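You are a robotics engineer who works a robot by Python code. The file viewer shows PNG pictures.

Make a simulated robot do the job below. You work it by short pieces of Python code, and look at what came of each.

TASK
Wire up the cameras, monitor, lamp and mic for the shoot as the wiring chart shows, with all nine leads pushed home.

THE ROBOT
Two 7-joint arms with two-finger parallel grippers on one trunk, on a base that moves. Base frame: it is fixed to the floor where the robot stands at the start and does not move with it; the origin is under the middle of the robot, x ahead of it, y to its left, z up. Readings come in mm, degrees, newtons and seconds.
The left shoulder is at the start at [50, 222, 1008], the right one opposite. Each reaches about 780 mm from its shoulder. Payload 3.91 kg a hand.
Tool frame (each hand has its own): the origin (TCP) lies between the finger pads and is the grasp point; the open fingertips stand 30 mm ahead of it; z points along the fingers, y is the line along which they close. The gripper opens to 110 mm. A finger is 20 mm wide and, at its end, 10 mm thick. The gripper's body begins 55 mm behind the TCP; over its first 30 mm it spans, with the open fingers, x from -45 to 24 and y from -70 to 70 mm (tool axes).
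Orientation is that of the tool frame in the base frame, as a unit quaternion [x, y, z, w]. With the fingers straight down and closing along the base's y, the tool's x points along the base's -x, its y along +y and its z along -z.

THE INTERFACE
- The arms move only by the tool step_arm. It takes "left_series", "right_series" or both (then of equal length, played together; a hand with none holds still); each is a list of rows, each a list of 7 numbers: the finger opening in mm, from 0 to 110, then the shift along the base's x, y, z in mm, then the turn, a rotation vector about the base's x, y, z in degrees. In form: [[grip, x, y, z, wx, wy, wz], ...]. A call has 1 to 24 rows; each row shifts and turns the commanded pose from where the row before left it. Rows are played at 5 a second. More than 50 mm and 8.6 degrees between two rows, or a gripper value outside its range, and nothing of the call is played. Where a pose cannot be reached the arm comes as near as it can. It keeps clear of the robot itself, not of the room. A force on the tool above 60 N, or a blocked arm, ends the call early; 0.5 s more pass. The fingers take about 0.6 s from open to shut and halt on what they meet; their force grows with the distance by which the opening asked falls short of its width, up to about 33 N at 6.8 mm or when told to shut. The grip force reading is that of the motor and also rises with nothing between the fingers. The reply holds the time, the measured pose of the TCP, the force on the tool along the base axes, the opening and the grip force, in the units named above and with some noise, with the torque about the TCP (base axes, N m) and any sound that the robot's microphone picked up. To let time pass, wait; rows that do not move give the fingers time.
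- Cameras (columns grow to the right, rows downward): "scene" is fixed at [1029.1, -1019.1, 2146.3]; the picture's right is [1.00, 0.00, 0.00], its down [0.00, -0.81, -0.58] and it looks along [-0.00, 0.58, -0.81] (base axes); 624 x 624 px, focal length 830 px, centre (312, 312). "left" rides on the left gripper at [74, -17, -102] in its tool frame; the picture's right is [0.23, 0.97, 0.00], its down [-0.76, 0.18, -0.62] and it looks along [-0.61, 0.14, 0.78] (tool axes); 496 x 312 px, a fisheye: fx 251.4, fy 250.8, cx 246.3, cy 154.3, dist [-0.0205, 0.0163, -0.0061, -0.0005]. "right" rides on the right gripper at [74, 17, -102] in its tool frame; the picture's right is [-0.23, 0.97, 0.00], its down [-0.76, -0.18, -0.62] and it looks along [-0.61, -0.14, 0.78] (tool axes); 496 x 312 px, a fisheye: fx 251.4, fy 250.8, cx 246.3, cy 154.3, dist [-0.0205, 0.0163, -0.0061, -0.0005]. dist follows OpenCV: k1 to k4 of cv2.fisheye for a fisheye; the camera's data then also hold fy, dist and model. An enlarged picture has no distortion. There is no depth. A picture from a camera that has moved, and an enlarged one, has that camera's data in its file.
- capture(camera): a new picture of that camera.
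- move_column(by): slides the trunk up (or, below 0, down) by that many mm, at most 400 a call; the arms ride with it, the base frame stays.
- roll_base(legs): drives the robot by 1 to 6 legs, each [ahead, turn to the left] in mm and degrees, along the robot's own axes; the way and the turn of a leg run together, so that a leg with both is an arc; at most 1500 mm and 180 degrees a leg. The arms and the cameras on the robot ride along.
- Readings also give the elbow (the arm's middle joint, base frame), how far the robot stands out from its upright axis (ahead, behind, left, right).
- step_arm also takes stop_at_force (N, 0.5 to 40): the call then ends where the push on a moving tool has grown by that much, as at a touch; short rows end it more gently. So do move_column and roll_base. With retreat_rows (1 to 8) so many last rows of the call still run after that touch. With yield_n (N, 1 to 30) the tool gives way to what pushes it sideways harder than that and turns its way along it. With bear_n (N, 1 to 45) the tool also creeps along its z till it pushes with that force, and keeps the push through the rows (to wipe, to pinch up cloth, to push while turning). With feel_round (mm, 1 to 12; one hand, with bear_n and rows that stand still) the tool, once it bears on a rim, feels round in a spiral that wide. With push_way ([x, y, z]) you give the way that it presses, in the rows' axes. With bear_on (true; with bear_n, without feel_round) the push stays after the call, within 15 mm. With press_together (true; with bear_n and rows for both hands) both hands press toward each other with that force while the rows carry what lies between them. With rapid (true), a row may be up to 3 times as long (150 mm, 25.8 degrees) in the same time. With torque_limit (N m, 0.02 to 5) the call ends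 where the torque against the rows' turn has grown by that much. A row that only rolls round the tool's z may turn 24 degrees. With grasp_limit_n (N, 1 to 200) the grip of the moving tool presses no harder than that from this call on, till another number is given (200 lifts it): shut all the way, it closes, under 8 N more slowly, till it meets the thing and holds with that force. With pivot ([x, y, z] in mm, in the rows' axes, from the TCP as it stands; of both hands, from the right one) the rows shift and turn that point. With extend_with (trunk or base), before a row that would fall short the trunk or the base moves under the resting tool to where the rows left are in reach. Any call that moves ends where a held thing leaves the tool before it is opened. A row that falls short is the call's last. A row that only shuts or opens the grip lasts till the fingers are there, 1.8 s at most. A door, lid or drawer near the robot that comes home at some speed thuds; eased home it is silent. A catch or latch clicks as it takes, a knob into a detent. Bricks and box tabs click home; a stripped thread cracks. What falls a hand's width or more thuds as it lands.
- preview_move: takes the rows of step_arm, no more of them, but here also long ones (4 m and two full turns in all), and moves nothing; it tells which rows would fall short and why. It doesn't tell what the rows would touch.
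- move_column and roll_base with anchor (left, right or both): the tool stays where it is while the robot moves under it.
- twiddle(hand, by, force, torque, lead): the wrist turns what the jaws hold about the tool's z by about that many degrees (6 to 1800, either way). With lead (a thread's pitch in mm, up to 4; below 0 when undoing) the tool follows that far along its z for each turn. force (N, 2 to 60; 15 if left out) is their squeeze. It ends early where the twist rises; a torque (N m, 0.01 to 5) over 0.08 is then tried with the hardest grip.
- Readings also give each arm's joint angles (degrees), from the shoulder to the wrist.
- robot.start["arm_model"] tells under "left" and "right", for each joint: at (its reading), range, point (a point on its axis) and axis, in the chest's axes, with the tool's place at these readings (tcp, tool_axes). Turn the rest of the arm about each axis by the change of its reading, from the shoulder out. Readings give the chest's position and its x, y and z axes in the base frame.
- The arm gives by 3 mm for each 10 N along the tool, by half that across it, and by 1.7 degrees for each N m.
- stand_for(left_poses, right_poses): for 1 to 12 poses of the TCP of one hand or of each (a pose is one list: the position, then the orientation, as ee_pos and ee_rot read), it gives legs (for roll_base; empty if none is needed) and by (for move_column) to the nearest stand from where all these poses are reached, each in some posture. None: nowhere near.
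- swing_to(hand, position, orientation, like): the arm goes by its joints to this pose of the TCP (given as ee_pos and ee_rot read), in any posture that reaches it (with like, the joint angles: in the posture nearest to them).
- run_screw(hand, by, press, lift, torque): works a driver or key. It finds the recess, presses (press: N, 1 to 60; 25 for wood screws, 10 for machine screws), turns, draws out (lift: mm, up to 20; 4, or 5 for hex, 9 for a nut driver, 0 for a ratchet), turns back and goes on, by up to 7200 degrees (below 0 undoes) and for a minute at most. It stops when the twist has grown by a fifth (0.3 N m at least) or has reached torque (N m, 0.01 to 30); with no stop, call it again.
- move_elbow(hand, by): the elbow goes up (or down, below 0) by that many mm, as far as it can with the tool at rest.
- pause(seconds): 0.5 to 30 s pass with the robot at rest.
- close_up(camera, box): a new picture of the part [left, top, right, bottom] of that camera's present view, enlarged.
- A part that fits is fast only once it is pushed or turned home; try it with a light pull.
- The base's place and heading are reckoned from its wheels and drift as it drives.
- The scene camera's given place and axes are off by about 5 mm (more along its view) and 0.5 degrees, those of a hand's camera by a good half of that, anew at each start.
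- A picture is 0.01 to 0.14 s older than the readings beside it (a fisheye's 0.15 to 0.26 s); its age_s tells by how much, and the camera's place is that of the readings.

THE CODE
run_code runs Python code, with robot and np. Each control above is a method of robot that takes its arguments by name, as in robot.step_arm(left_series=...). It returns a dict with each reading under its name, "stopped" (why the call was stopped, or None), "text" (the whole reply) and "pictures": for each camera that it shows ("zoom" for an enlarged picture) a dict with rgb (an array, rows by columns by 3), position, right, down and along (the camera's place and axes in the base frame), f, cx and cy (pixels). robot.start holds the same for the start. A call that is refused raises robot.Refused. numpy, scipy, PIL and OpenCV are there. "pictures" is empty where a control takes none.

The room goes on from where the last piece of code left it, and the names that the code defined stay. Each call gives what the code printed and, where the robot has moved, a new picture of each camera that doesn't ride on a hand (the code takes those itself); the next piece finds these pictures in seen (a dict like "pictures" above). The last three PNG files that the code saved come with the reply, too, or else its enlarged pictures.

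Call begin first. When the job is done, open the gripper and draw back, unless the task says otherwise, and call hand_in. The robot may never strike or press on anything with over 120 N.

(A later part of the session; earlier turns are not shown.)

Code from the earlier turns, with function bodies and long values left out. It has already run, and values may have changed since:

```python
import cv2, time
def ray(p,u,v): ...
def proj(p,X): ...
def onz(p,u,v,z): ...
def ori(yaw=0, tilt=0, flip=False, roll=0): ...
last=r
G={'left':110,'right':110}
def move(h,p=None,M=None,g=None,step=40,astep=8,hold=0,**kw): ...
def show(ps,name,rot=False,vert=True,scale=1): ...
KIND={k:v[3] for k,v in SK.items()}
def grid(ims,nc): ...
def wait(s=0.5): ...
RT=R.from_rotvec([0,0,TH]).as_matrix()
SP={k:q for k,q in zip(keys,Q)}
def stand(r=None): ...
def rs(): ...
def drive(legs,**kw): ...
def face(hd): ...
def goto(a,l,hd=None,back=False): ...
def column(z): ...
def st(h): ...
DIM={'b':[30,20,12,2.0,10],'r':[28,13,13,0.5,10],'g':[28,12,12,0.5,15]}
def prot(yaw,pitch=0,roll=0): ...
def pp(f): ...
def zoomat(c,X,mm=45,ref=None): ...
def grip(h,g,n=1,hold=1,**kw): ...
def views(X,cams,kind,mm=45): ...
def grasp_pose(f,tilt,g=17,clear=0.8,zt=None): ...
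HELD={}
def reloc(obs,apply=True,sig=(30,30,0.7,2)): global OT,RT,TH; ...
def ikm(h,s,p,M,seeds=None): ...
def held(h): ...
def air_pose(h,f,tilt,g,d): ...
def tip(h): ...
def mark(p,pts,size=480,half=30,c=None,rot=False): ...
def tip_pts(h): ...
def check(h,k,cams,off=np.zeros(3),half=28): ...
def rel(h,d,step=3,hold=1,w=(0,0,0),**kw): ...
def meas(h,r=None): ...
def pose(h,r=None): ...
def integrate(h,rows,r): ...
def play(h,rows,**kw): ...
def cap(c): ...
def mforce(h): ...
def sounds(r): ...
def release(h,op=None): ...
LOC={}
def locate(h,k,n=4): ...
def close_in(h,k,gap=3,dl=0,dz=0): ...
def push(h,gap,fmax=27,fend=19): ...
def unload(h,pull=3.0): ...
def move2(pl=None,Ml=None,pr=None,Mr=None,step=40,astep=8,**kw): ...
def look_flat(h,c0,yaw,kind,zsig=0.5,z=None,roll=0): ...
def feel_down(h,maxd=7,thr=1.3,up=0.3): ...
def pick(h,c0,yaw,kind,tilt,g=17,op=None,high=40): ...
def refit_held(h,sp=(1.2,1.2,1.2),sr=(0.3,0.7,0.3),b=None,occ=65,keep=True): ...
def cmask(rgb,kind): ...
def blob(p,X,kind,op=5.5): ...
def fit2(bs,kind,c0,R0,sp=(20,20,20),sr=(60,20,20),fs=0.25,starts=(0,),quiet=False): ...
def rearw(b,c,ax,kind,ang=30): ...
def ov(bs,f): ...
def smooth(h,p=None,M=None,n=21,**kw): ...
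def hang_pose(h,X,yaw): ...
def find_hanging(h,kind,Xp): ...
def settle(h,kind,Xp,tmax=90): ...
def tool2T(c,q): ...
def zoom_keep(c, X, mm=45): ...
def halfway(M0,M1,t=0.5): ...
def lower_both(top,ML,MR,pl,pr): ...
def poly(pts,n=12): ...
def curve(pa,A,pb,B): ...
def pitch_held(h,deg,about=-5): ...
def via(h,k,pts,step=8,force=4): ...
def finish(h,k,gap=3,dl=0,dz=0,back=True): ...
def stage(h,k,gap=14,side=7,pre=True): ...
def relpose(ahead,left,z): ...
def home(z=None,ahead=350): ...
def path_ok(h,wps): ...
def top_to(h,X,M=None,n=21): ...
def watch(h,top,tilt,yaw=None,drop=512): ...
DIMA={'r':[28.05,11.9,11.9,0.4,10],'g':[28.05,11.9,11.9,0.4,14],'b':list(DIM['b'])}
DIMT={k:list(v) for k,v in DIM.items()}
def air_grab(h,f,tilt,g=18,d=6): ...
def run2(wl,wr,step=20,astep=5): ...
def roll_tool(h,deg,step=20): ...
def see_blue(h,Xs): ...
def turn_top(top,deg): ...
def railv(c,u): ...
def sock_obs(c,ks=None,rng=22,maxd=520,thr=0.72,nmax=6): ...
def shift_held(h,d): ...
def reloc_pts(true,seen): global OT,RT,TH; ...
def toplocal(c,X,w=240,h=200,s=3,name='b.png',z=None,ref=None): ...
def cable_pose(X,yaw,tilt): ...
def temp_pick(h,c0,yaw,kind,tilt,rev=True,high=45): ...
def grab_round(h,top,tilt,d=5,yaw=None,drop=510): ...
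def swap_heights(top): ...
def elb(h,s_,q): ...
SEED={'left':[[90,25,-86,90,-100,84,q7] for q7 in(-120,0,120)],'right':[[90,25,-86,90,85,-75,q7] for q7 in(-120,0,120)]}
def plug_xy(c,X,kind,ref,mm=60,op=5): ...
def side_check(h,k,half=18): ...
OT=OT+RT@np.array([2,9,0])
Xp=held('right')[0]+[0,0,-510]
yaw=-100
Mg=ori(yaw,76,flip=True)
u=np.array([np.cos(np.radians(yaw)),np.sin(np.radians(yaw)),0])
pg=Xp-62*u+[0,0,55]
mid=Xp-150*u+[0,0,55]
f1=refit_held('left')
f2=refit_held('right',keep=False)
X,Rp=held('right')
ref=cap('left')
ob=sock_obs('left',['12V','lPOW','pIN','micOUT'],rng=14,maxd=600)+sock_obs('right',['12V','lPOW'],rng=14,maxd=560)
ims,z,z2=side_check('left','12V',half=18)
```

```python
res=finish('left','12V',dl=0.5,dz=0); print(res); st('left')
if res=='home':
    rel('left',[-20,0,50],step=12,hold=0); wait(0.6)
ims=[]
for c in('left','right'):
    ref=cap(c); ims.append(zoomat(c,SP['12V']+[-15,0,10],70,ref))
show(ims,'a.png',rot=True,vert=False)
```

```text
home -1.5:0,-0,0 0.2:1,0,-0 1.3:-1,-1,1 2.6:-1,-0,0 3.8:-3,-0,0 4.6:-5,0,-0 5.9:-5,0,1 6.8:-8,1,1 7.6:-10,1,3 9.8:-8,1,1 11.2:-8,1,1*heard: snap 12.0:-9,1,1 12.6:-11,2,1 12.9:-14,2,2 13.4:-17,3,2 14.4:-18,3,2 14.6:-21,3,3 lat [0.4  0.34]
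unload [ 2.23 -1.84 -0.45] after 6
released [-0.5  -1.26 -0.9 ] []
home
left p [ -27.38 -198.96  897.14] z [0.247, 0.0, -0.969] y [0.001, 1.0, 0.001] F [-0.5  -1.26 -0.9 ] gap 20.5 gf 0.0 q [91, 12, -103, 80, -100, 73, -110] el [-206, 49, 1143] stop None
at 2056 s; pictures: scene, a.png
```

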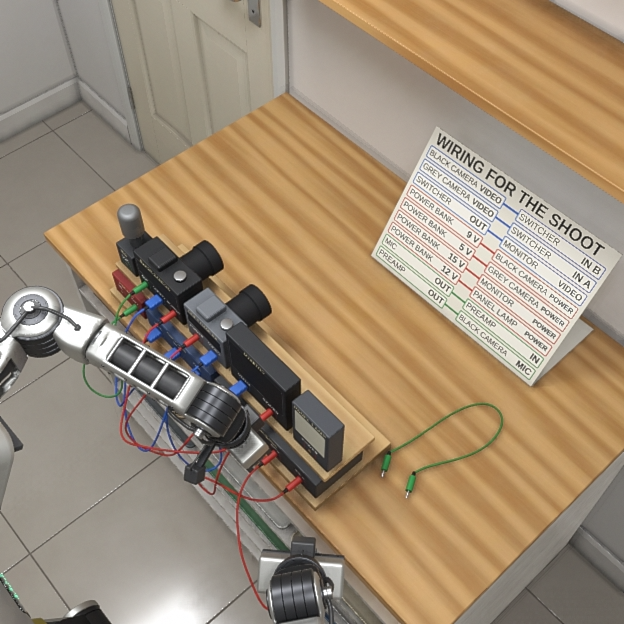

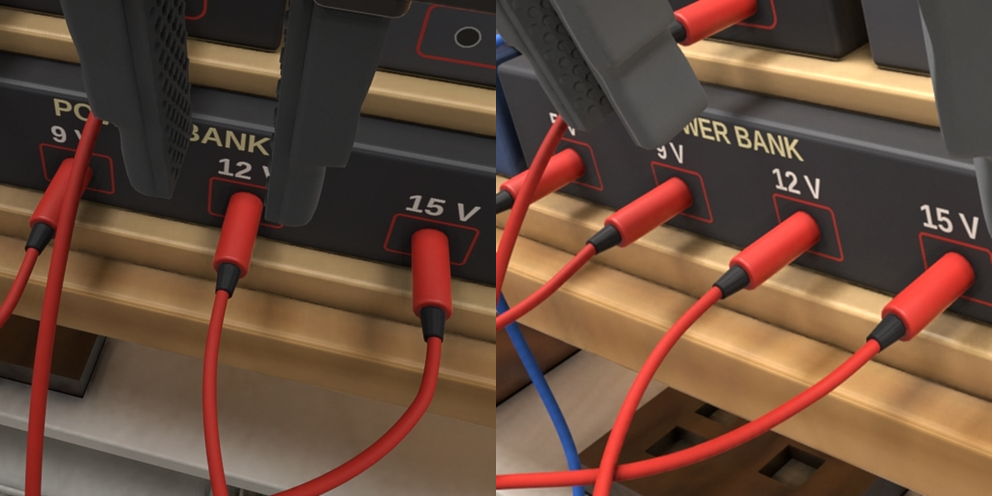

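```python
move('left',[-95,-200,1030],ori(-3,16),step=15,astep=5)
move('left',[-105,-60,1035],ori(-43,28),step=25,astep=5,g=110); st('left')
move('right',[-110,-290,1000],ori(5,33),step=20,astep=5); wait(0.6); f2=refit_held('right')
Sx=stage('right','lPOW',gap=16,side=12)
rel('right',LOC['lPOW']+[-6,0,0]-tip('right'),step=3,hold=1,stop_at_force=4); wait(0.7)
ims,z,z2=side_check('right','lPOW',half=18); show(ims+[z['rgb'][::-1,::-1]],'a.png',vert=False)
```

```text
left p [-105.  -60. 1035.] z [0.343, -0.32, -0.883] y [0.682, 0.731, -0.0] F [-0.45  0.24  0.6 ] gap 109.8 gf 0.0 q [101, 57, -90, 119, -90, 68, -160] el [-325, 245, 1176] stop None
fit c [ 0.74 -1.   29.25] ax [-0.835, -0.001, 0.55] wide  rms 0.13 med 0.04
right in hand X [-10.86  -0.84  37.08] -> [-10.97  -1.01  36.96] tilt 33.4
right p [ -24.26 -247.93  947.85] z [0.55, 0.0, -0.835] y [-0.001, 1.0, -0.0] F [ 0.69 -0.42 -0.2 ] gap 10.4 gf 30.1 q [89, 21, -96, 99, 55, -79, 84] el [-198, -524, 1135] stop None
[('lPOW', 0.75, [1.4, 0.2])]
reloc [0.19 1.38 0.11 0.01] maxres 0.0
target seen [-0.    0.01  0.  ]
tip - socket [-16.72  11.5   -0.53]
socket in side view [-0.24 -0.53 -0.6 ] 0.97
tip - socket [-6.  0.  0.]
at 2072 s; pictures: scene, a.png
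```

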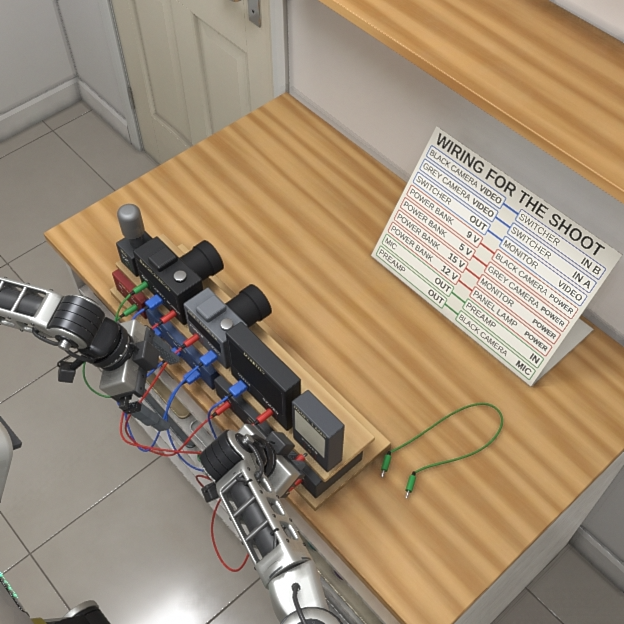

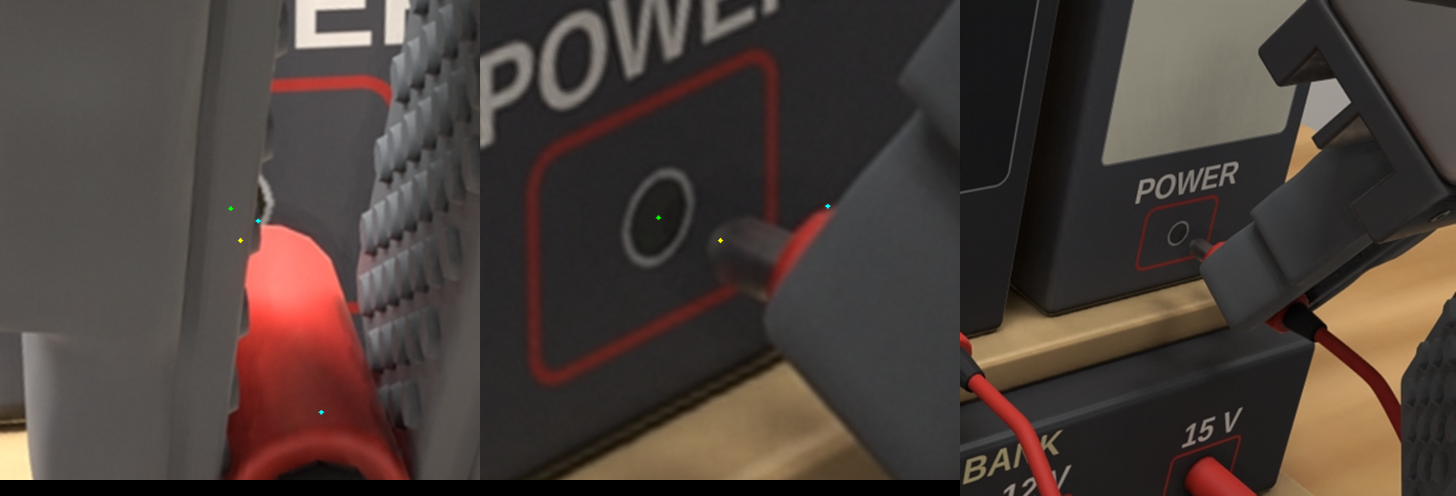

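```python
res=finish('right','lPOW',gap=3.5,dl=0.1,dz=0.3); print(res); st('right')
if res=='home':
    rel('right',[-25,0,45],step=15,hold=0); wait(0.6)
ims=[]
for c in('left','right'):
    ref=cap(c); ims.append(zoomat(c,SP['lPOW']+[-20,10,-20],70,ref))
show(ims,'a.png',rot=True,vert=False)
```

```text
home -2.0:-0,-0,-0 -0.5:-0,1,0 0.6:-1,0,0 1.8:-2,1,-0 2.8:-4,0,0 4.2:-4,1,-0 4.9:-7,0,1 6.2:-8,0,0 7.2:-10,0,2 9.3:-8,1,1*heard: snap 10.5:-8,1,1 10.6:-11,0,2 11.2:-13,-1,1 11.9:-15,-1,1 12.4:-18,-1,3 12.8:-20,-1,2 lat [0.   0.24]
unload [ 2.69  1.81 -0.48] after 5
released [ 0.    0.64 -1.  ] []
home
right p [ -12.76 -257.89  963.79] z [0.547, 0.0, -0.837] y [-0.001, 1.0, -0.0] F [ 0.    0.64 -1.  ] gap 21.7 gf 0.1 q [90, 23, -94, 98, 57, -79, 81] el [-203, -534, 1143] stop None
at 2095 s; pictures: scene, a.png
```

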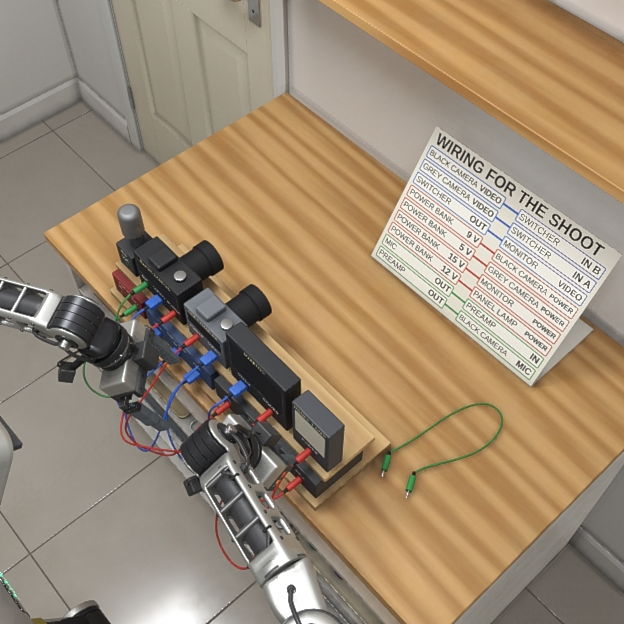

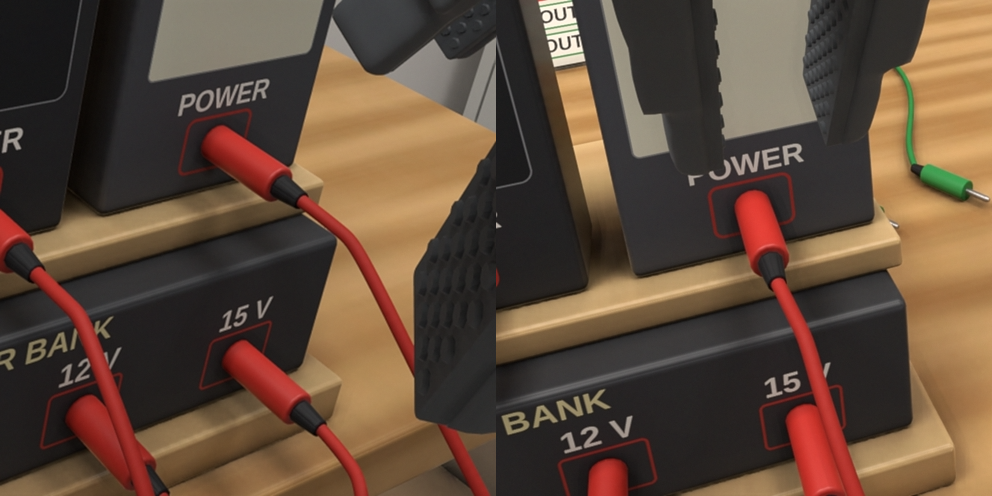

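```python
move('right',[-120,-330,1080],ori(0,14),step=20)
home(1130,ahead=350); st('left'); st('right')
toplocal('scene',[230,-380],w=340,h=340,s=2.4,name='a.png')
sc=cap('scene'); DIM['g']=DIMT['g']
RG=[]
for uv_,yaw in(((386,462),-150),((411,483),-150)):
    c0=onz(sc,*uv_,825); X=plug_xy('scene',c0,'g',sc); b_=rearw(views(X,['scene'],'g')[0],X,prot(yaw)[:,0],'g')
    f=fit2([b_],'g',X,prot(yaw),sp=(25,25,0.3),sr=(0.1,0.3,40)); f['yaw']=np.degrees(np.arctan2(f['R'][1,0],f['R'][0,0])); RG.append(f); print(f['yaw'])
f=RG[1]
for s_ in([85,-885,90],[50,-880,75],[0,-870,60],[-150,-850,45],[-300,-700,20],[-320,-620,0]):
    for h in('left','right'):
      for ch in(1110,1180):
        p,M=grasp_pose(f,14)
        m,q=ikm(h,s_+[ch],p,M,seeds=SEED[h]); 
        if m>0: print(s_,h,ch,round(m),np.round(q).astype(int).tolist(),np.round(elb(h,s_+[ch],q)))
```

```text
left p [-195.47  -44.36 1130.  ] z [0.174, 0.004, -0.985] y [-0.022, 1.0, 0.0] F [-0.78  0.63 -0.1 ] gap 109.8 gf 0.0 q [120, 50, -86, 121, -69, 100, -107] el [-322, 221, 1246] stop None
right p [-188.16 -384.28 1130.  ] z [0.174, 0.004, -0.985] y [-0.022, 1.0, -0.0] F [0.38 0.47 0.  ] gap 21.7 gf 0.0 q [113, 49, -78, 121, 109, -104, 75] el [-288, -649, 1225] stop None
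fit c [ 147.13 -331.75  824.99] ax [-0.863, -0.505, 0.0] wide  rms 0.08 med 0.06
-149.6498921551896
fit c [ 151.53 -386.9   824.99] ax [-0.872, -0.489, 0.001] wide  rms 0.1 med 0.07
-150.72102289981197
[85, -885, 90] right 1110 35 [80, 24, -89, 74, 96, -80, -71] [ 408. -558. 1063.]
[85, -885, 90] right 1180 42 [74, 21, -92, 68, 93, -73, -75] [ 396. -561. 1102.]
[50, -880, 75] left 1110 19 [84, -1, -95, 49, -91, 96, 5] [ -52. -495. 1075.]
[50, -880, 75] left 1180 19 [72, -4, -86, 41, -106, 94, 0] [ -38. -513. 1090.]
[50, -880, 75] right 1110 26 [81, 3, -89, 54, 96, -84, -85] [ 351. -604. 1062.]
[50, -880, 75] right 1180 23 [74, 0, -92, 46, 94, -78, -90] [ 334. -608. 1099.]
[0, -870, 60] left 1110 26 [90, 15, -106, 64, -78, 89, 17] [ -70. -434. 1106.]
[0, -870, 60] left 1180 27 [78, 13, -98, 58, -91, 88, 15] [ -65. -443. 1114.]
[-150, -850, 45] left 1110 26 [90, 6, -111, 41, -70, 89, 16] [ -70. -438. 1101.]
[-150, -850, 45] left 1180 25 [76, 2, -94, 30, -90, 89, 12] [ -62. -459. 1107.]
[-300, -700, 20] left 1110 25 [86, 17, -99, 51, -77, 90, 42] [ -80. -311. 1086.]
[-300, -700, 20] left 1180 28 [75, 13, -91, 43, -87, 87, 38] [ -79. -330. 1106.]
[-320, -620, 0] left 1110 26 [81, 43, -90, 79, -83, 89, 64] [ -43. -208. 1073.]
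[-320, -620, 0] left 1180 33 [73, 41, -91, 74, -87, 82, 61] [ -41. -220. 1111.]
at 2098 s; pictures: scene, a.png
```

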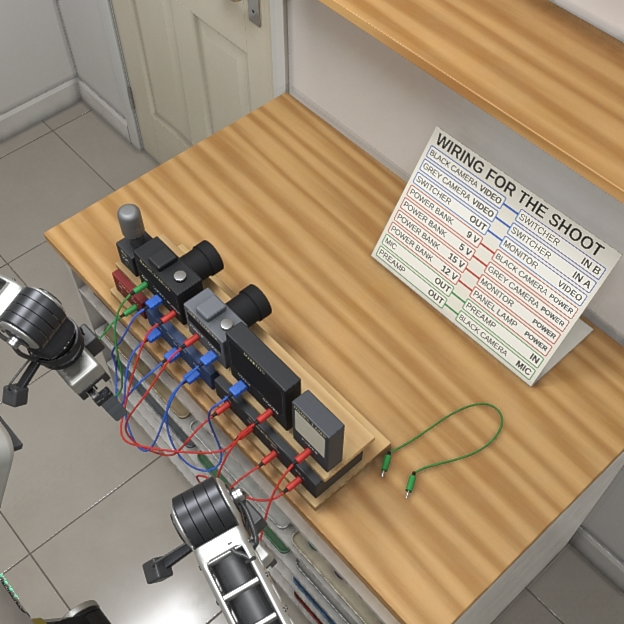

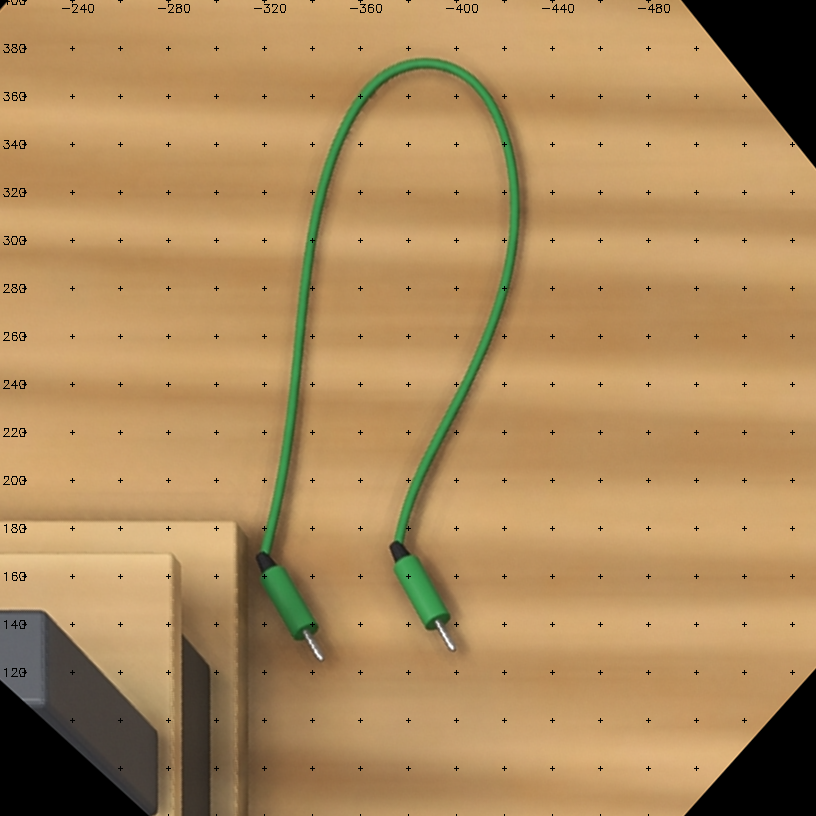

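```python
drive([[-60,0]]); column(1120); s_=stand()
G['left']=110; G['right']=60
move2(relpose(350,170,1100),ori(s_[2],10),relpose(440,-70,1060),ori(s_[2]-10,8),step=30,astep=7); st('right'); print(last['stands out'])
goto(-600,-955,0); goto(85,-955,0); face(90); wait(0.6); st('left'); st('right')
a=cap('left'); b=cap('right'); show([a,b],'a.png',rot=True,vert=False,scale=1.5)
toplocal('right',[200,-400],w=440,h=440,s=2,name='b.png',ref=b)
```

```text
drive None [-600.72 -222.26    1.08] [384.0, 293.0, 496.0, 498.0]
column None 1120.4 [-362.0, 120.0]
right p [-158.06 -282.6  1058.1 ] z [0.138, -0.018, -0.99] y [0.154, 0.988, 0.004] F [ 0.56  0.7  -0.3 ] gap 60.7 gf 0.1 q [105, 26, -85, 97, 97, -98, 82] el [-279, -550, 1196] stop None
[480.0, 293.0, 497.0, 391.0]
drive None [-594.24 -957.05    0.58] [479.0, 293.0, 496.0, 390.0]
drive None [  93.62 -954.65    0.28] [479.0, 293.0, 496.0, 390.0]
drive None [  92.04 -957.09   90.38] [479.0, 293.0, 496.0, 390.0]
left p [ -77.56 -607.17 1100.2 ] z [0.001, 0.177, -0.984] y [-1.0, -0.003, -0.001] F [ 0.67 -0.28 -0.8 ] gap 109.8 gf 0.0 q [119, 50, -86, 122, -70, 99, -106] el [-342, -727, 1220] stop None
right p [ 159.29 -515.89 1056.7 ] z [0.019, 0.135, -0.991] y [-0.986, 0.168, 0.004] F [ 0.91  0.17 -0.8 ] gap 60.7 gf 0.1 q [106, 26, -86, 97, 98, -97, 82] el [425, -639, 1196] stop None
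at 2123 s; pictures: scene, a.png, b.png
```

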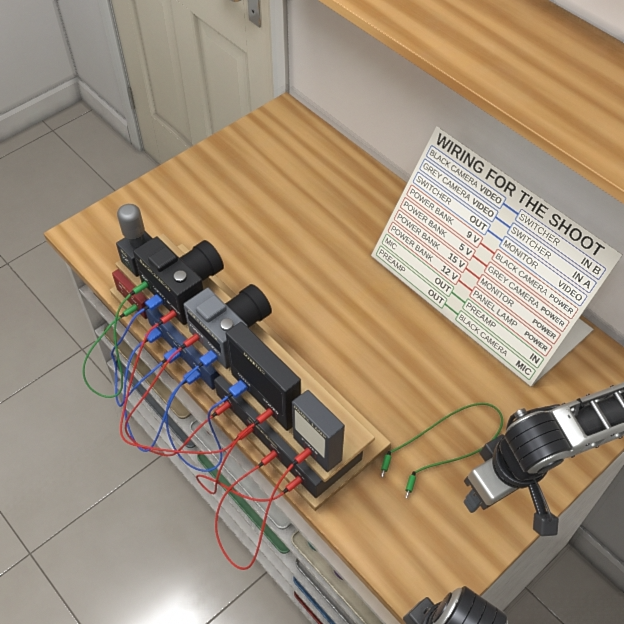

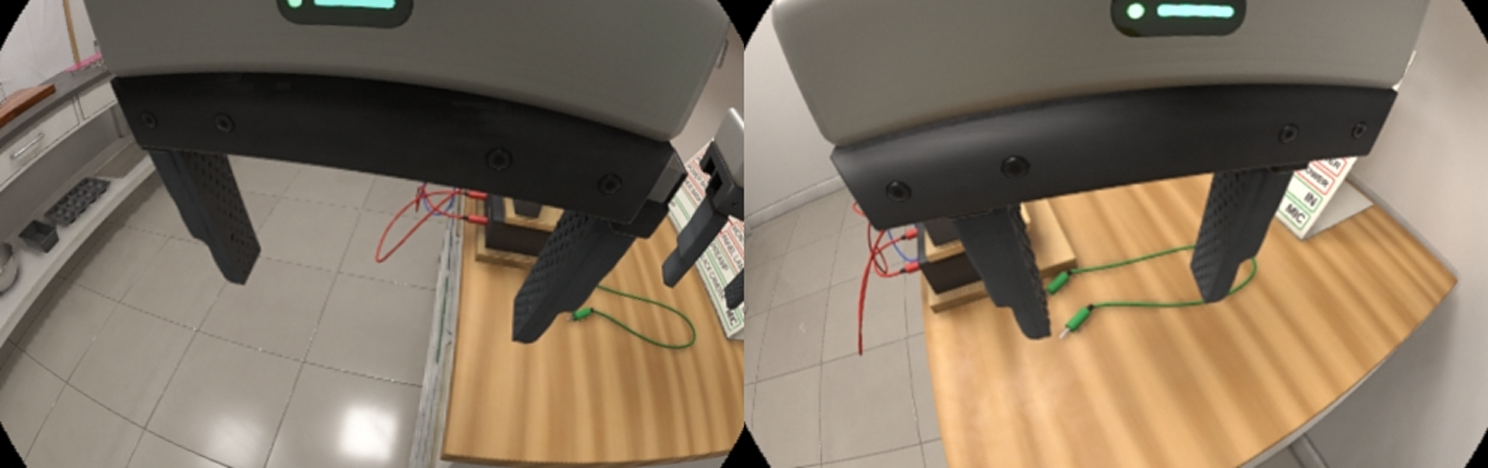

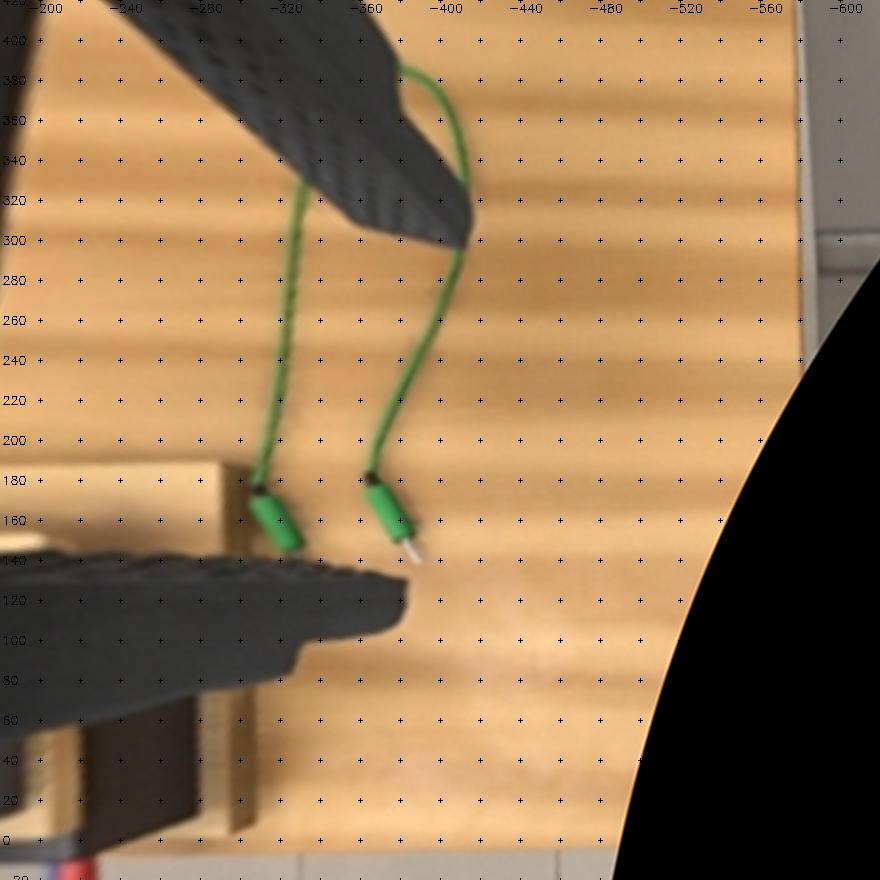

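```python
Xg=plug_xy('right',RG[1]['c']+[11,9,0],'g',cap('right')); d=Xg-RG[1]['c']; print(d); OT=OT+RT@np.array([d[0],d[1],0])
column(1150); drive([[-905-rs()[1],0]]); s_=stand(); hd=s_[2]
p,M=cable_pose([225,-393],153,10)
wps=[([225,-430,1020],ori(120,10)),(p+[0,0,45],M),(p,M)]
if path_ok('right',wps):
    for p_,M_ in wps[:2]: move('right',p_,M_,step=15,astep=6,g=34); st('right')
wait(0.6); ref=cap('right'); toplocal('right',[215,-393],w=140,h=160,s=5,name='b.png',ref=ref); show([ref],'a.png',rot=True,scale=1.5)
```

```text
[10.62  9.96  0.01]
column None 1148.9 [-392.0, 91.0]
drive None [  82.88 -903.67   90.58] [479.0, 293.0, 496.0, 389.0]
every row is in reach
right p [ 224.99 -429.26 1019.5 ] z [-0.088, 0.151, -0.985] y [-0.863, -0.505, -0.0] F [ 0.53 -0.3  -0.1 ] gap 34.4 gf 0.1 q [96, 41, -86, 101, 90, -88, 30] el [482, -615, 1175] stop None
right p [ 230.39 -395.74  896.3 ] z [-0.162, 0.08, -0.984] y [-0.462, -0.887, 0.004] F [0.16 0.51 0.  ] gap 34.4 gf 0.2 q [82, 38, -92, 88, 87, -74, -12] el [467, -606, 1117] stop None
at 2131 s; pictures: scene, b.png, a.png
```

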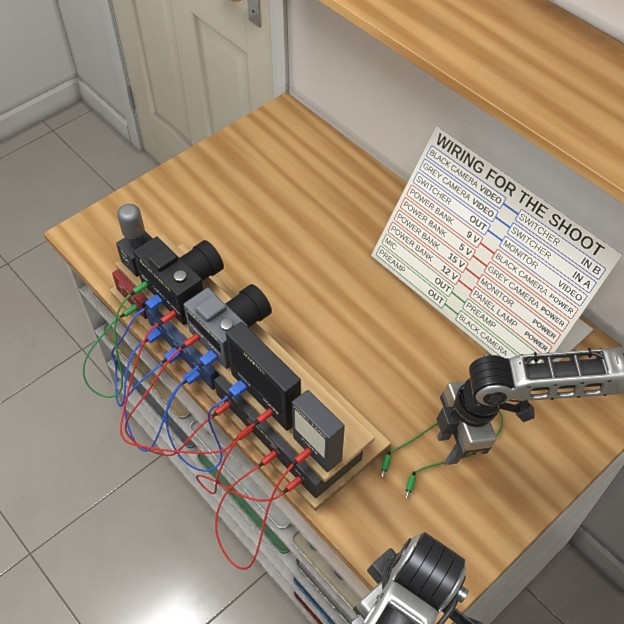

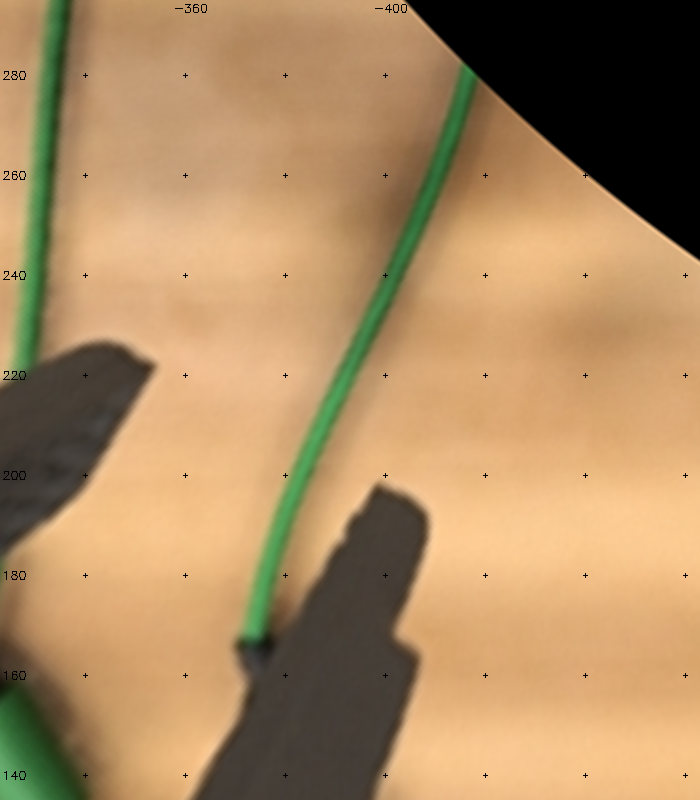

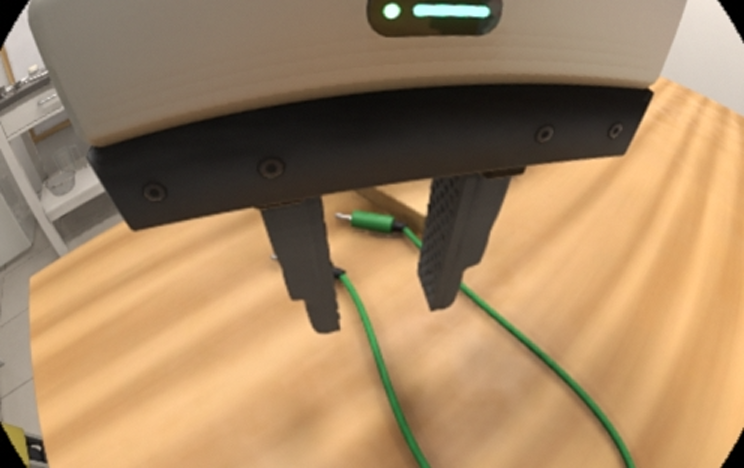

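```python
G['right']=22; r=move('right',p+[0,0,3],M,step=4,stop_at_force=3); feel_down('right',up=0.5)
grip('right',8,n=2,hold=0); grip('right',0,hold=2,grasp_limit_n=8); st('right')
rel('right',[0,0,3],step=2,hold=0); rel('right',[20,-85,0],step=6,w=(0,0,-10)); rel('right',[0,0,-2],step=2); grip('right',20,n=2,hold=1,grasp_limit_n=200)
rel('right',[0,0,90],step=15,hold=0); grip('right',60); wait(0.6); st('right')
toplocal('scene',[230,-440],w=300,h=300,s=2.4,name='a.png'); toplocal('right',[200,-450],w=200,h=200,s=3.6,name='b.png')
```

```text
touch after 2.4 [-0.07  0.67  2.  ]
right p [ 229.64 -395.37  852.48] z [-0.155, 0.079, -0.985] y [-0.454, -0.891, -0.0] F [-0.78 -0.01 -0.1 ] gap 3.7 gf 7.9 q [78, 36, -93, 84, 83, -70, -14] el [462, -608, 1095] stop None
right p [ 249.64 -480.37  943.48] z [-0.139, 0.105, -0.985] y [-0.602, -0.799, -0.0] F [-0.05 -0.22 -0.4 ] gap 60.4 gf 0.1 q [88, 52, -91, 113, 86, -79, 9] el [521, -651, 1138] stop None
at 2148 s; pictures: scene, a.png, b.png
```

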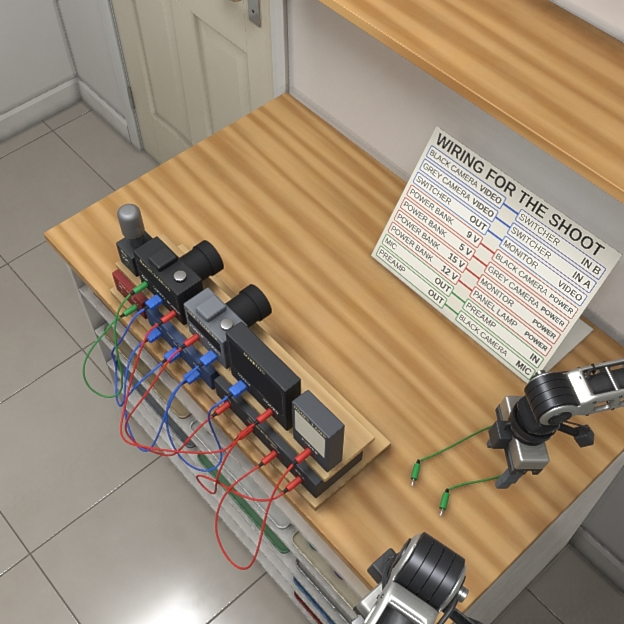

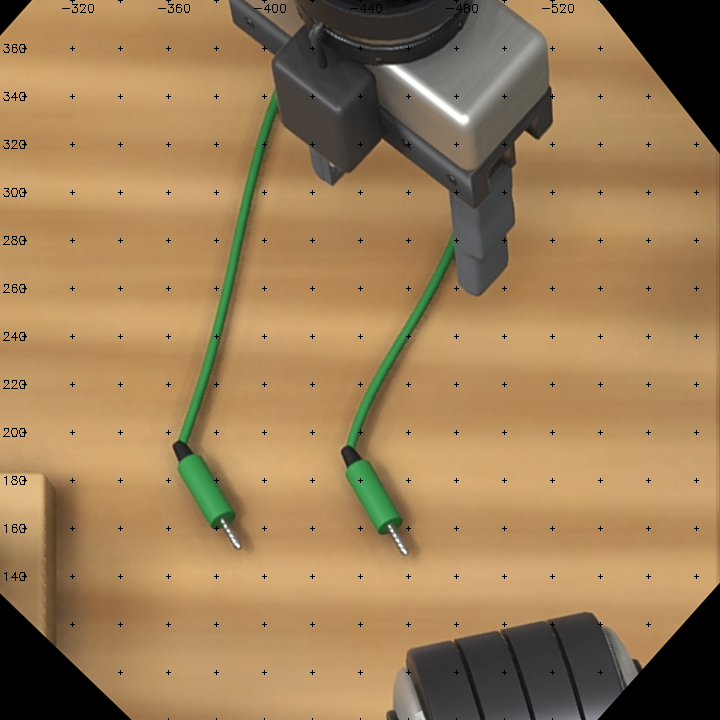

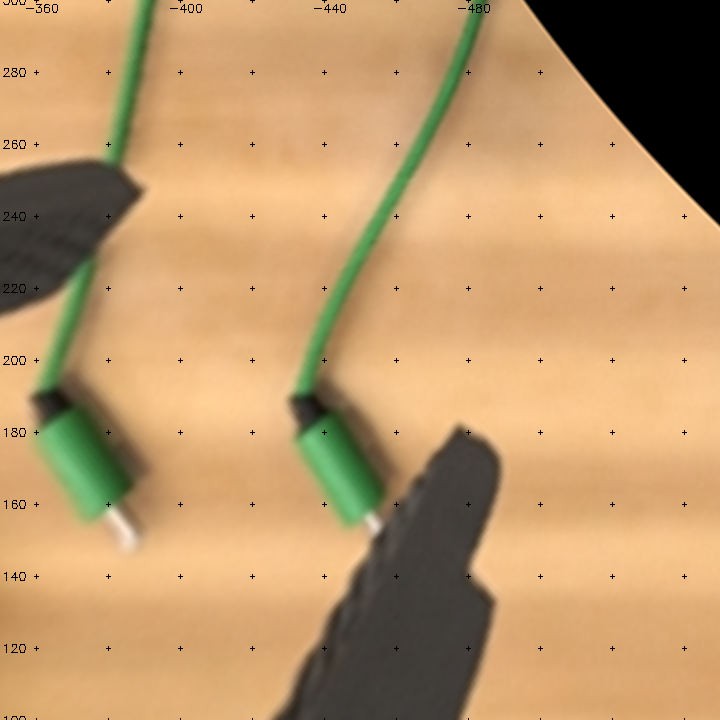

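```python
f0=dict(c=np.array([171,-446,825.]),yaw=209,kind='g'); p,M=grasp_pose(f0,14); DIM['g']=DIMT['g']
if path_ok('right',[(p+[0,0,90],M),(p,M)]):
    move('right',p+[0,0,90],M,step=15,astep=6,g=60); st('right')
    f,im=look_flat('right',f0['c'],209,'g')
    f,ims=pick('right',f['c'],f['yaw'],'g',14)
    if f is not None and 8<last['right_finger_gap']<13:
        rel('right',[8,0,40],step=6); wait(0.6); DIM['g']=DIMA['g']; fr=refit_held('right'); ims+=ov([fr['b']],fr); st('right')
    show([grid(ims,3)],'a.png')
```

```text
every row is in reach
right p [ 179.45 -441.31  941.33] z [-0.212, -0.117, -0.97] y [0.485, -0.875, 0.0] F [-0.37  0.17 -0.1 ] gap 60.4 gf 0.0 q [83, 34, -86, 90, 97, -84, -64] el [453, -594, 1126] stop None
fit c [ 170.88 -444.6   825.11] ax [-0.861, -0.508, 0.0] wide  rms 0.11 med 0.06
fit c [ 171.43 -445.15  824.93] ax [-0.861, -0.509, -0.0] wide  rms 0.1 med 0.08
fit c [ 170.69 -445.27  825.39] ax [-0.86, -0.51, 0.002] wide  rms 0.12 med 0.06
touch after 0.8 [ 0.05 -0.39  1.44]
aimed [ 179.   -440.34  851.33] at [ 179.   -440.34  853.26]
bench 821.4319999999999 plug z 825.4164163412687
right p [ 179.   -440.34  853.26] z [-0.208, -0.123, -0.97] y [0.51, -0.86, -0.0] F [-0.97 -0.89 -0.2 ] gap 10.7 gf 33.2 q [74, 32, -89, 85, 90, -76, -68] el [439, -598, 1082] stop None
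[-16.62  -1.5   30.76]
fit c [-2.59 -1.27 28.11] ax [-0.97, -0.0, 0.244] wide  rms 0.49 med 0.08
right in hand X [-16.62  -1.5   30.76] -> [-16.19  -1.28  31.54] tilt 14.1
right p [ 186.93 -440.45  892.65] z [-0.209, -0.123, -0.97] y [0.506, -0.863, 0.0] F [ 0.36 -0.03  0.3 ] gap 10.7 gf 33.8 q [79, 34, -88, 88, 94, -80, -67] el [449, -599, 1104] stop None
at 2164 s; pictures: scene, a.png
```

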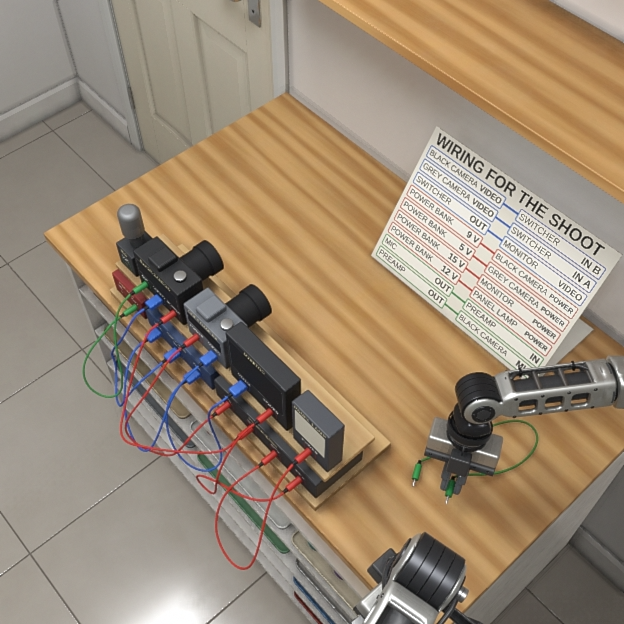

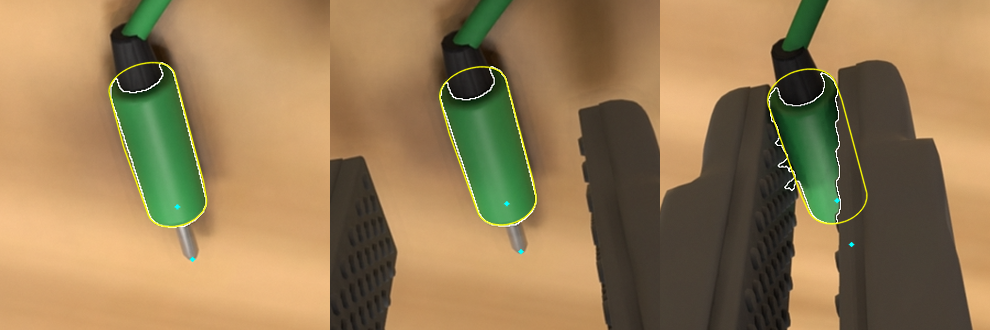

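```python
wps=[([215,-440,970],ori(160,12)),([230,-420,1030],ori(105,25)),([230,-400,1090],ori(98,50))]
if path_ok('right',wps):
    for p_,M_ in wps: move('right',p_,M_,step=12,astep=5); st('right')
    drive([[-55,0]]); column(1190); st('right')
    pH,MH=hang_pose('right',relpose(405,-100,1590),90)
    wps=[([225,-465,1230],ori(98,68)),([215,-470,1320],ori(96,85)),([205,-480,1410],ori(92,100)),(pH,MH)]
    if path_ok('right',wps):
        for p_,M_ in wps[:3]: move('right',p_,M_,step=8,astep=3); st('right')
        smooth('right',pH,MH); st('right'); print(last['stands out'],rs())
```

```text
every row is in reach
right p [ 215. -440.  970.] z [-0.195, 0.071, -0.978] y [-0.342, -0.94, -0.0] F [-0.22  0.05  0.1 ] gap 10.7 gf 32.1 q [86, 43, -85, 102, 90, -81, -11] el [489, -619, 1138] stop None
right p [ 230. -420. 1030.] z [-0.109, 0.408, -0.906] y [-0.966, -0.259, -0.0] F [ 0.11 -0.34  1.  ] gap 10.7 gf 33.1 q [90, 47, -82, 112, 74, -82, 51] el [501, -631, 1159] stop None
right p [ 230. -400. 1090.] z [-0.107, 0.759, -0.643] y [-0.99, -0.139, -0.0] F [-0.52 -0.48  0.8 ] gap 10.7 gf 32.8 q [92, 50, -79, 122, 52, -78, 66] el [515, -648, 1158] stop None
drive None [  78.31 -961.35   90.08] [533.0, 293.0, 497.0, 501.0]
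column None 1186.7 [-432.0, 51.0]
right p [ 232.21 -454.58 1127.7 ] z [-0.109, 0.76, -0.641] y [-0.99, -0.143, -0.002] F [-0.19 -0.23  0.1 ] gap 10.7 gf 33.1 q [92, 50, -79, 122, 52, -78, 66] el [519, -698, 1198] stop None
every row is in reach
right p [ 224.48 -465.94 1231.3 ] z [-0.129, 0.918, -0.376] y [-0.99, -0.14, -0.002] F [ 0.34 -0.53  0.3 ] gap 10.7 gf 33.0 q [98, 50, -74, 127, 44, -80, 70] el [518, -703, 1221] stop None
right p [ 215.52 -471.96 1319.4 ] z [-0.103, 0.991, -0.088] y [-0.995, -0.103, 0.009] F [-0.53  0.3  -0.4 ] gap 10.7 gf 32.6 q [104, 47, -71, 127, 34, -82, 73] el [506, -699, 1244] stop None
right p [ 203.72 -477.86 1409.8 ] z [-0.035, 0.984, 0.176] y [-0.999, -0.034, -0.009] F [ 0.59 -0.86 -0.5 ] gap 10.7 gf 33.3 q [110, 41, -71, 122, 23, -84, 72] el [481, -683, 1276] stop None
right p [ 177.53 -582.19 1569.6 ] z [0.002, 0.97, 0.242] y [-1.0, 0.001, 0.005] F [ 0.59 -0.22 -0.9 ] gap 10.7 gf 33.3 q [132, 27, -60, 106, 38, -97, 61] el [422, -710, 1383] stop None
[408.0, 293.0, 496.0, 410.0] [  78.27 -961.7    90.08]
at 2187 s; pictures: scene
```

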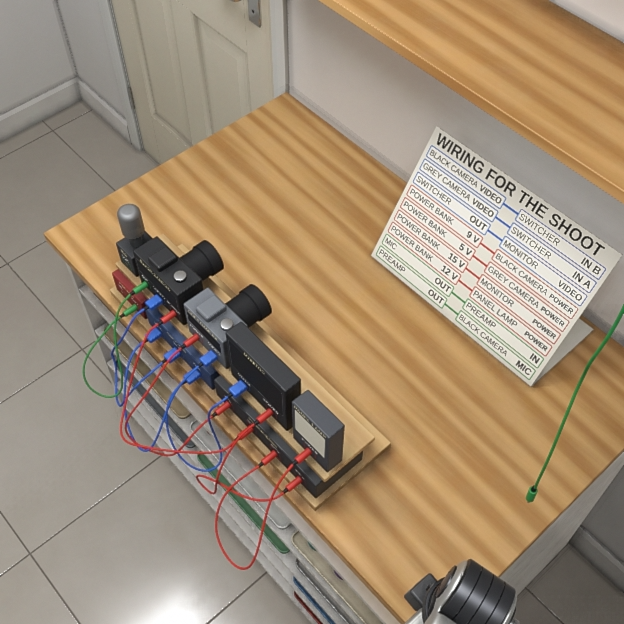

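```python
wait(4); face(45); face(0); drive([[-700,0]]); goto(-605,260,0); column(1210)
pH,MH=hang_pose('right',relpose(420,-120,1580),0); smooth('right',pH,MH)
move('left',[-175,330,1050],ori(-15,22),step=25); wait(0.6)
ob=sock_obs('left',['pIN','micOUT'],rng=32,maxd=700)
if ob: x=reloc(ob,apply=False); print(rs())
show([cap('left')],'a.png',rot=True,scale=2)
```

```text
drive None [  80.24 -957.51   45.88] [409.0, 293.0, 496.0, 410.0]
drive None [  79.22 -959.26    0.78] [408.0, 293.0, 497.0, 410.0]
drive None [-620.07 -967.09    0.78] [408.0, 293.0, 496.0, 410.0]
drive None [-589.25  266.76   -0.92] [408.0, 293.0, 497.0, 410.0]
column None 1209.3 [-453.0, 30.0]
[('pIN', 0.96, [-6.2, -9.7]), ('micOUT', 0.95, [-5.6, -6.8])]
reloc [-6.54 -3.07 -0.14  0.84] maxres 0.09
[-589.25  266.76   -0.92]
at 2240 s; pictures: scene, a.png
```

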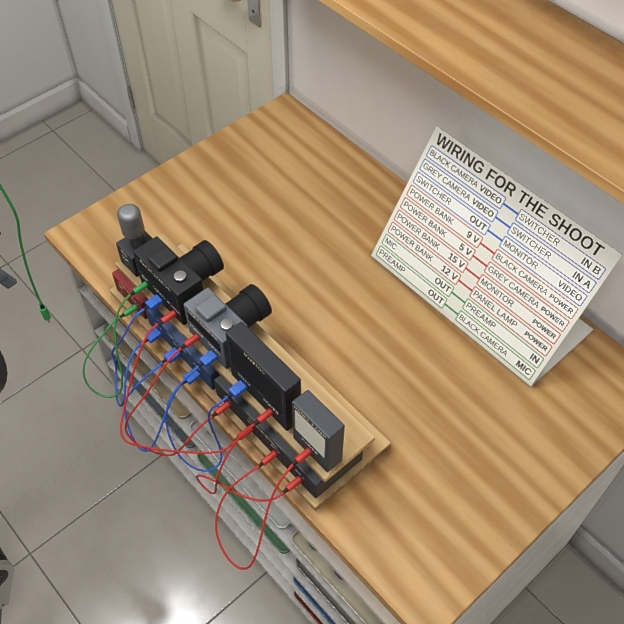

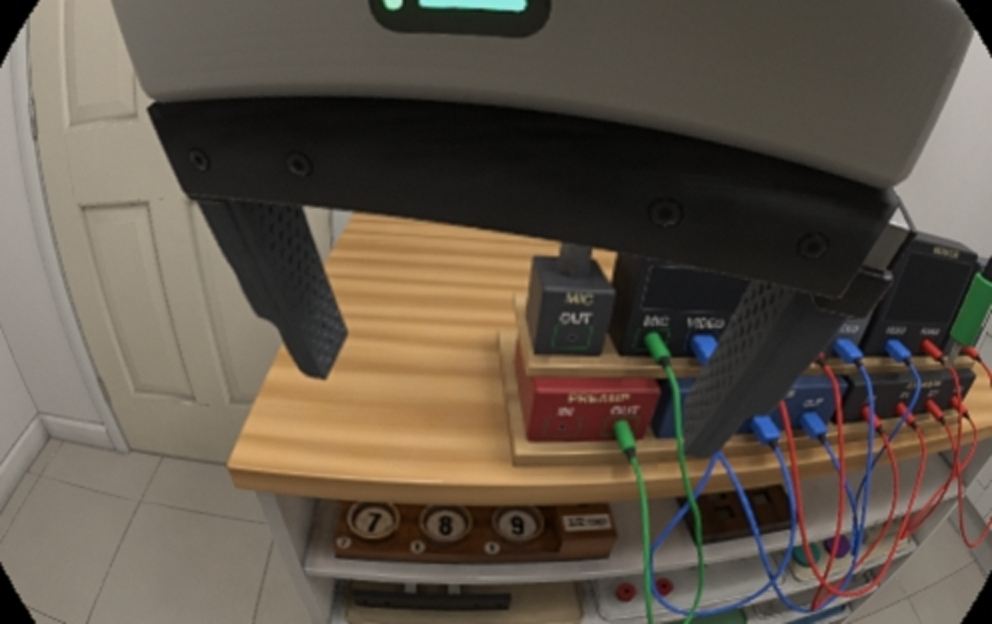

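```python
def plug_obs(c,ks,ref=None):
    ref=ref or cap(c); out=[]
    for k in ks:
        X=SP[k]-[14,0,0]; u,v=proj(ref,X)
        if not(25<u<471 and 20<v<railv(c,u)-4): continue
        z=zoomat(c,X,40,ref); kd=KIND[k]; m=cmask(z['rgb'],kd).astype(np.uint8); sc=z['f']/((X-z['position'])@z['along'])
        m=cv2.morphologyEx(m,cv2.MORPH_OPEN,cv2.getStructuringElement(cv2.MORPH_ELLIPSE,(int(7*sc)|1,)*2))
        n,lab,stt,cen=cv2.connectedComponentsWithStats(m)
        if n<2: continue
        i=1+np.argmin(np.linalg.norm(cen[1:]-proj(z,X),axis=1)); o,d=ray(z,*cen[i])
        out.append((k,o+[14,0,0],d,round(stt[i,4]/sc**2),o+d*((X[0]-o[0])/d[0])-X))
    return out
reloc(ob,sig=(30,30,0.7,0.05)); wait(0.3)
ob=sock_obs('left',['pIN','micOUT'],rng=10,maxd=700); pb=plug_obs('left',['bMIC','pOUT','gVID','mVID','mPOW','sOUT','9V','12V'])
x=reloc(ob+pb,apply=False)
```

```text
[('pIN', 0.96, [-6.2, -9.7]), ('micOUT', 0.95, [-5.6, -6.8])]
reloc [-10.32  -2.83  -0.15   0.  ] maxres 0.17
Traceback (most recent call last):
  File "code193", line 13, in <module>
    reloc(ob,sig=(30,30,0.7,0.05)); wait(0.3)
                                    ~~~~^^^^^
  File "code11", line 11, in wait
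    def wait(s=0.5): return upd(robot.pause(seconds=s))
                                ~~~~~~~~~~~^^^^^^^^^^^
Refused: 0.3 is not a number from 0.5 to 30
at 2240 s; pictures: none, as the robot has not moved
```

```python
wait(0.5)
ob=sock_obs('left',['pIN','micOUT'],rng=10,maxd=700); pb=plug_obs('left',['bMIC','pOUT','gVID','mVID','mPOW','sOUT','9V','12V'])
x=reloc(ob+pb,apply=False)
```

```text
[('pIN', 0.88, [-0.3, -0.2]), ('micOUT', 0.88, [0.1, -0.3]), ('bMIC', 262, [2.9, 3.8]), ('pOUT', 267, [1.7, 4.1]), ('gVID', 617, [9.0, 4.4]), ('mVID', 675, [13.0, 5.5]), ('mPOW', 506, [18.8, 7.6]), ('sOUT', 2526, [21.6, 29.9]), ('9V', 151, [0.1, 0.8]), ('12V', 546, [23.7, 11.9])]
reloc [ 7.14 -0.37  0.38  1.27] maxres 13.45
at 2240 s; pictures: scene, 2826_zoom.png, 2827_zoom.png, 2828_zoom.png
```

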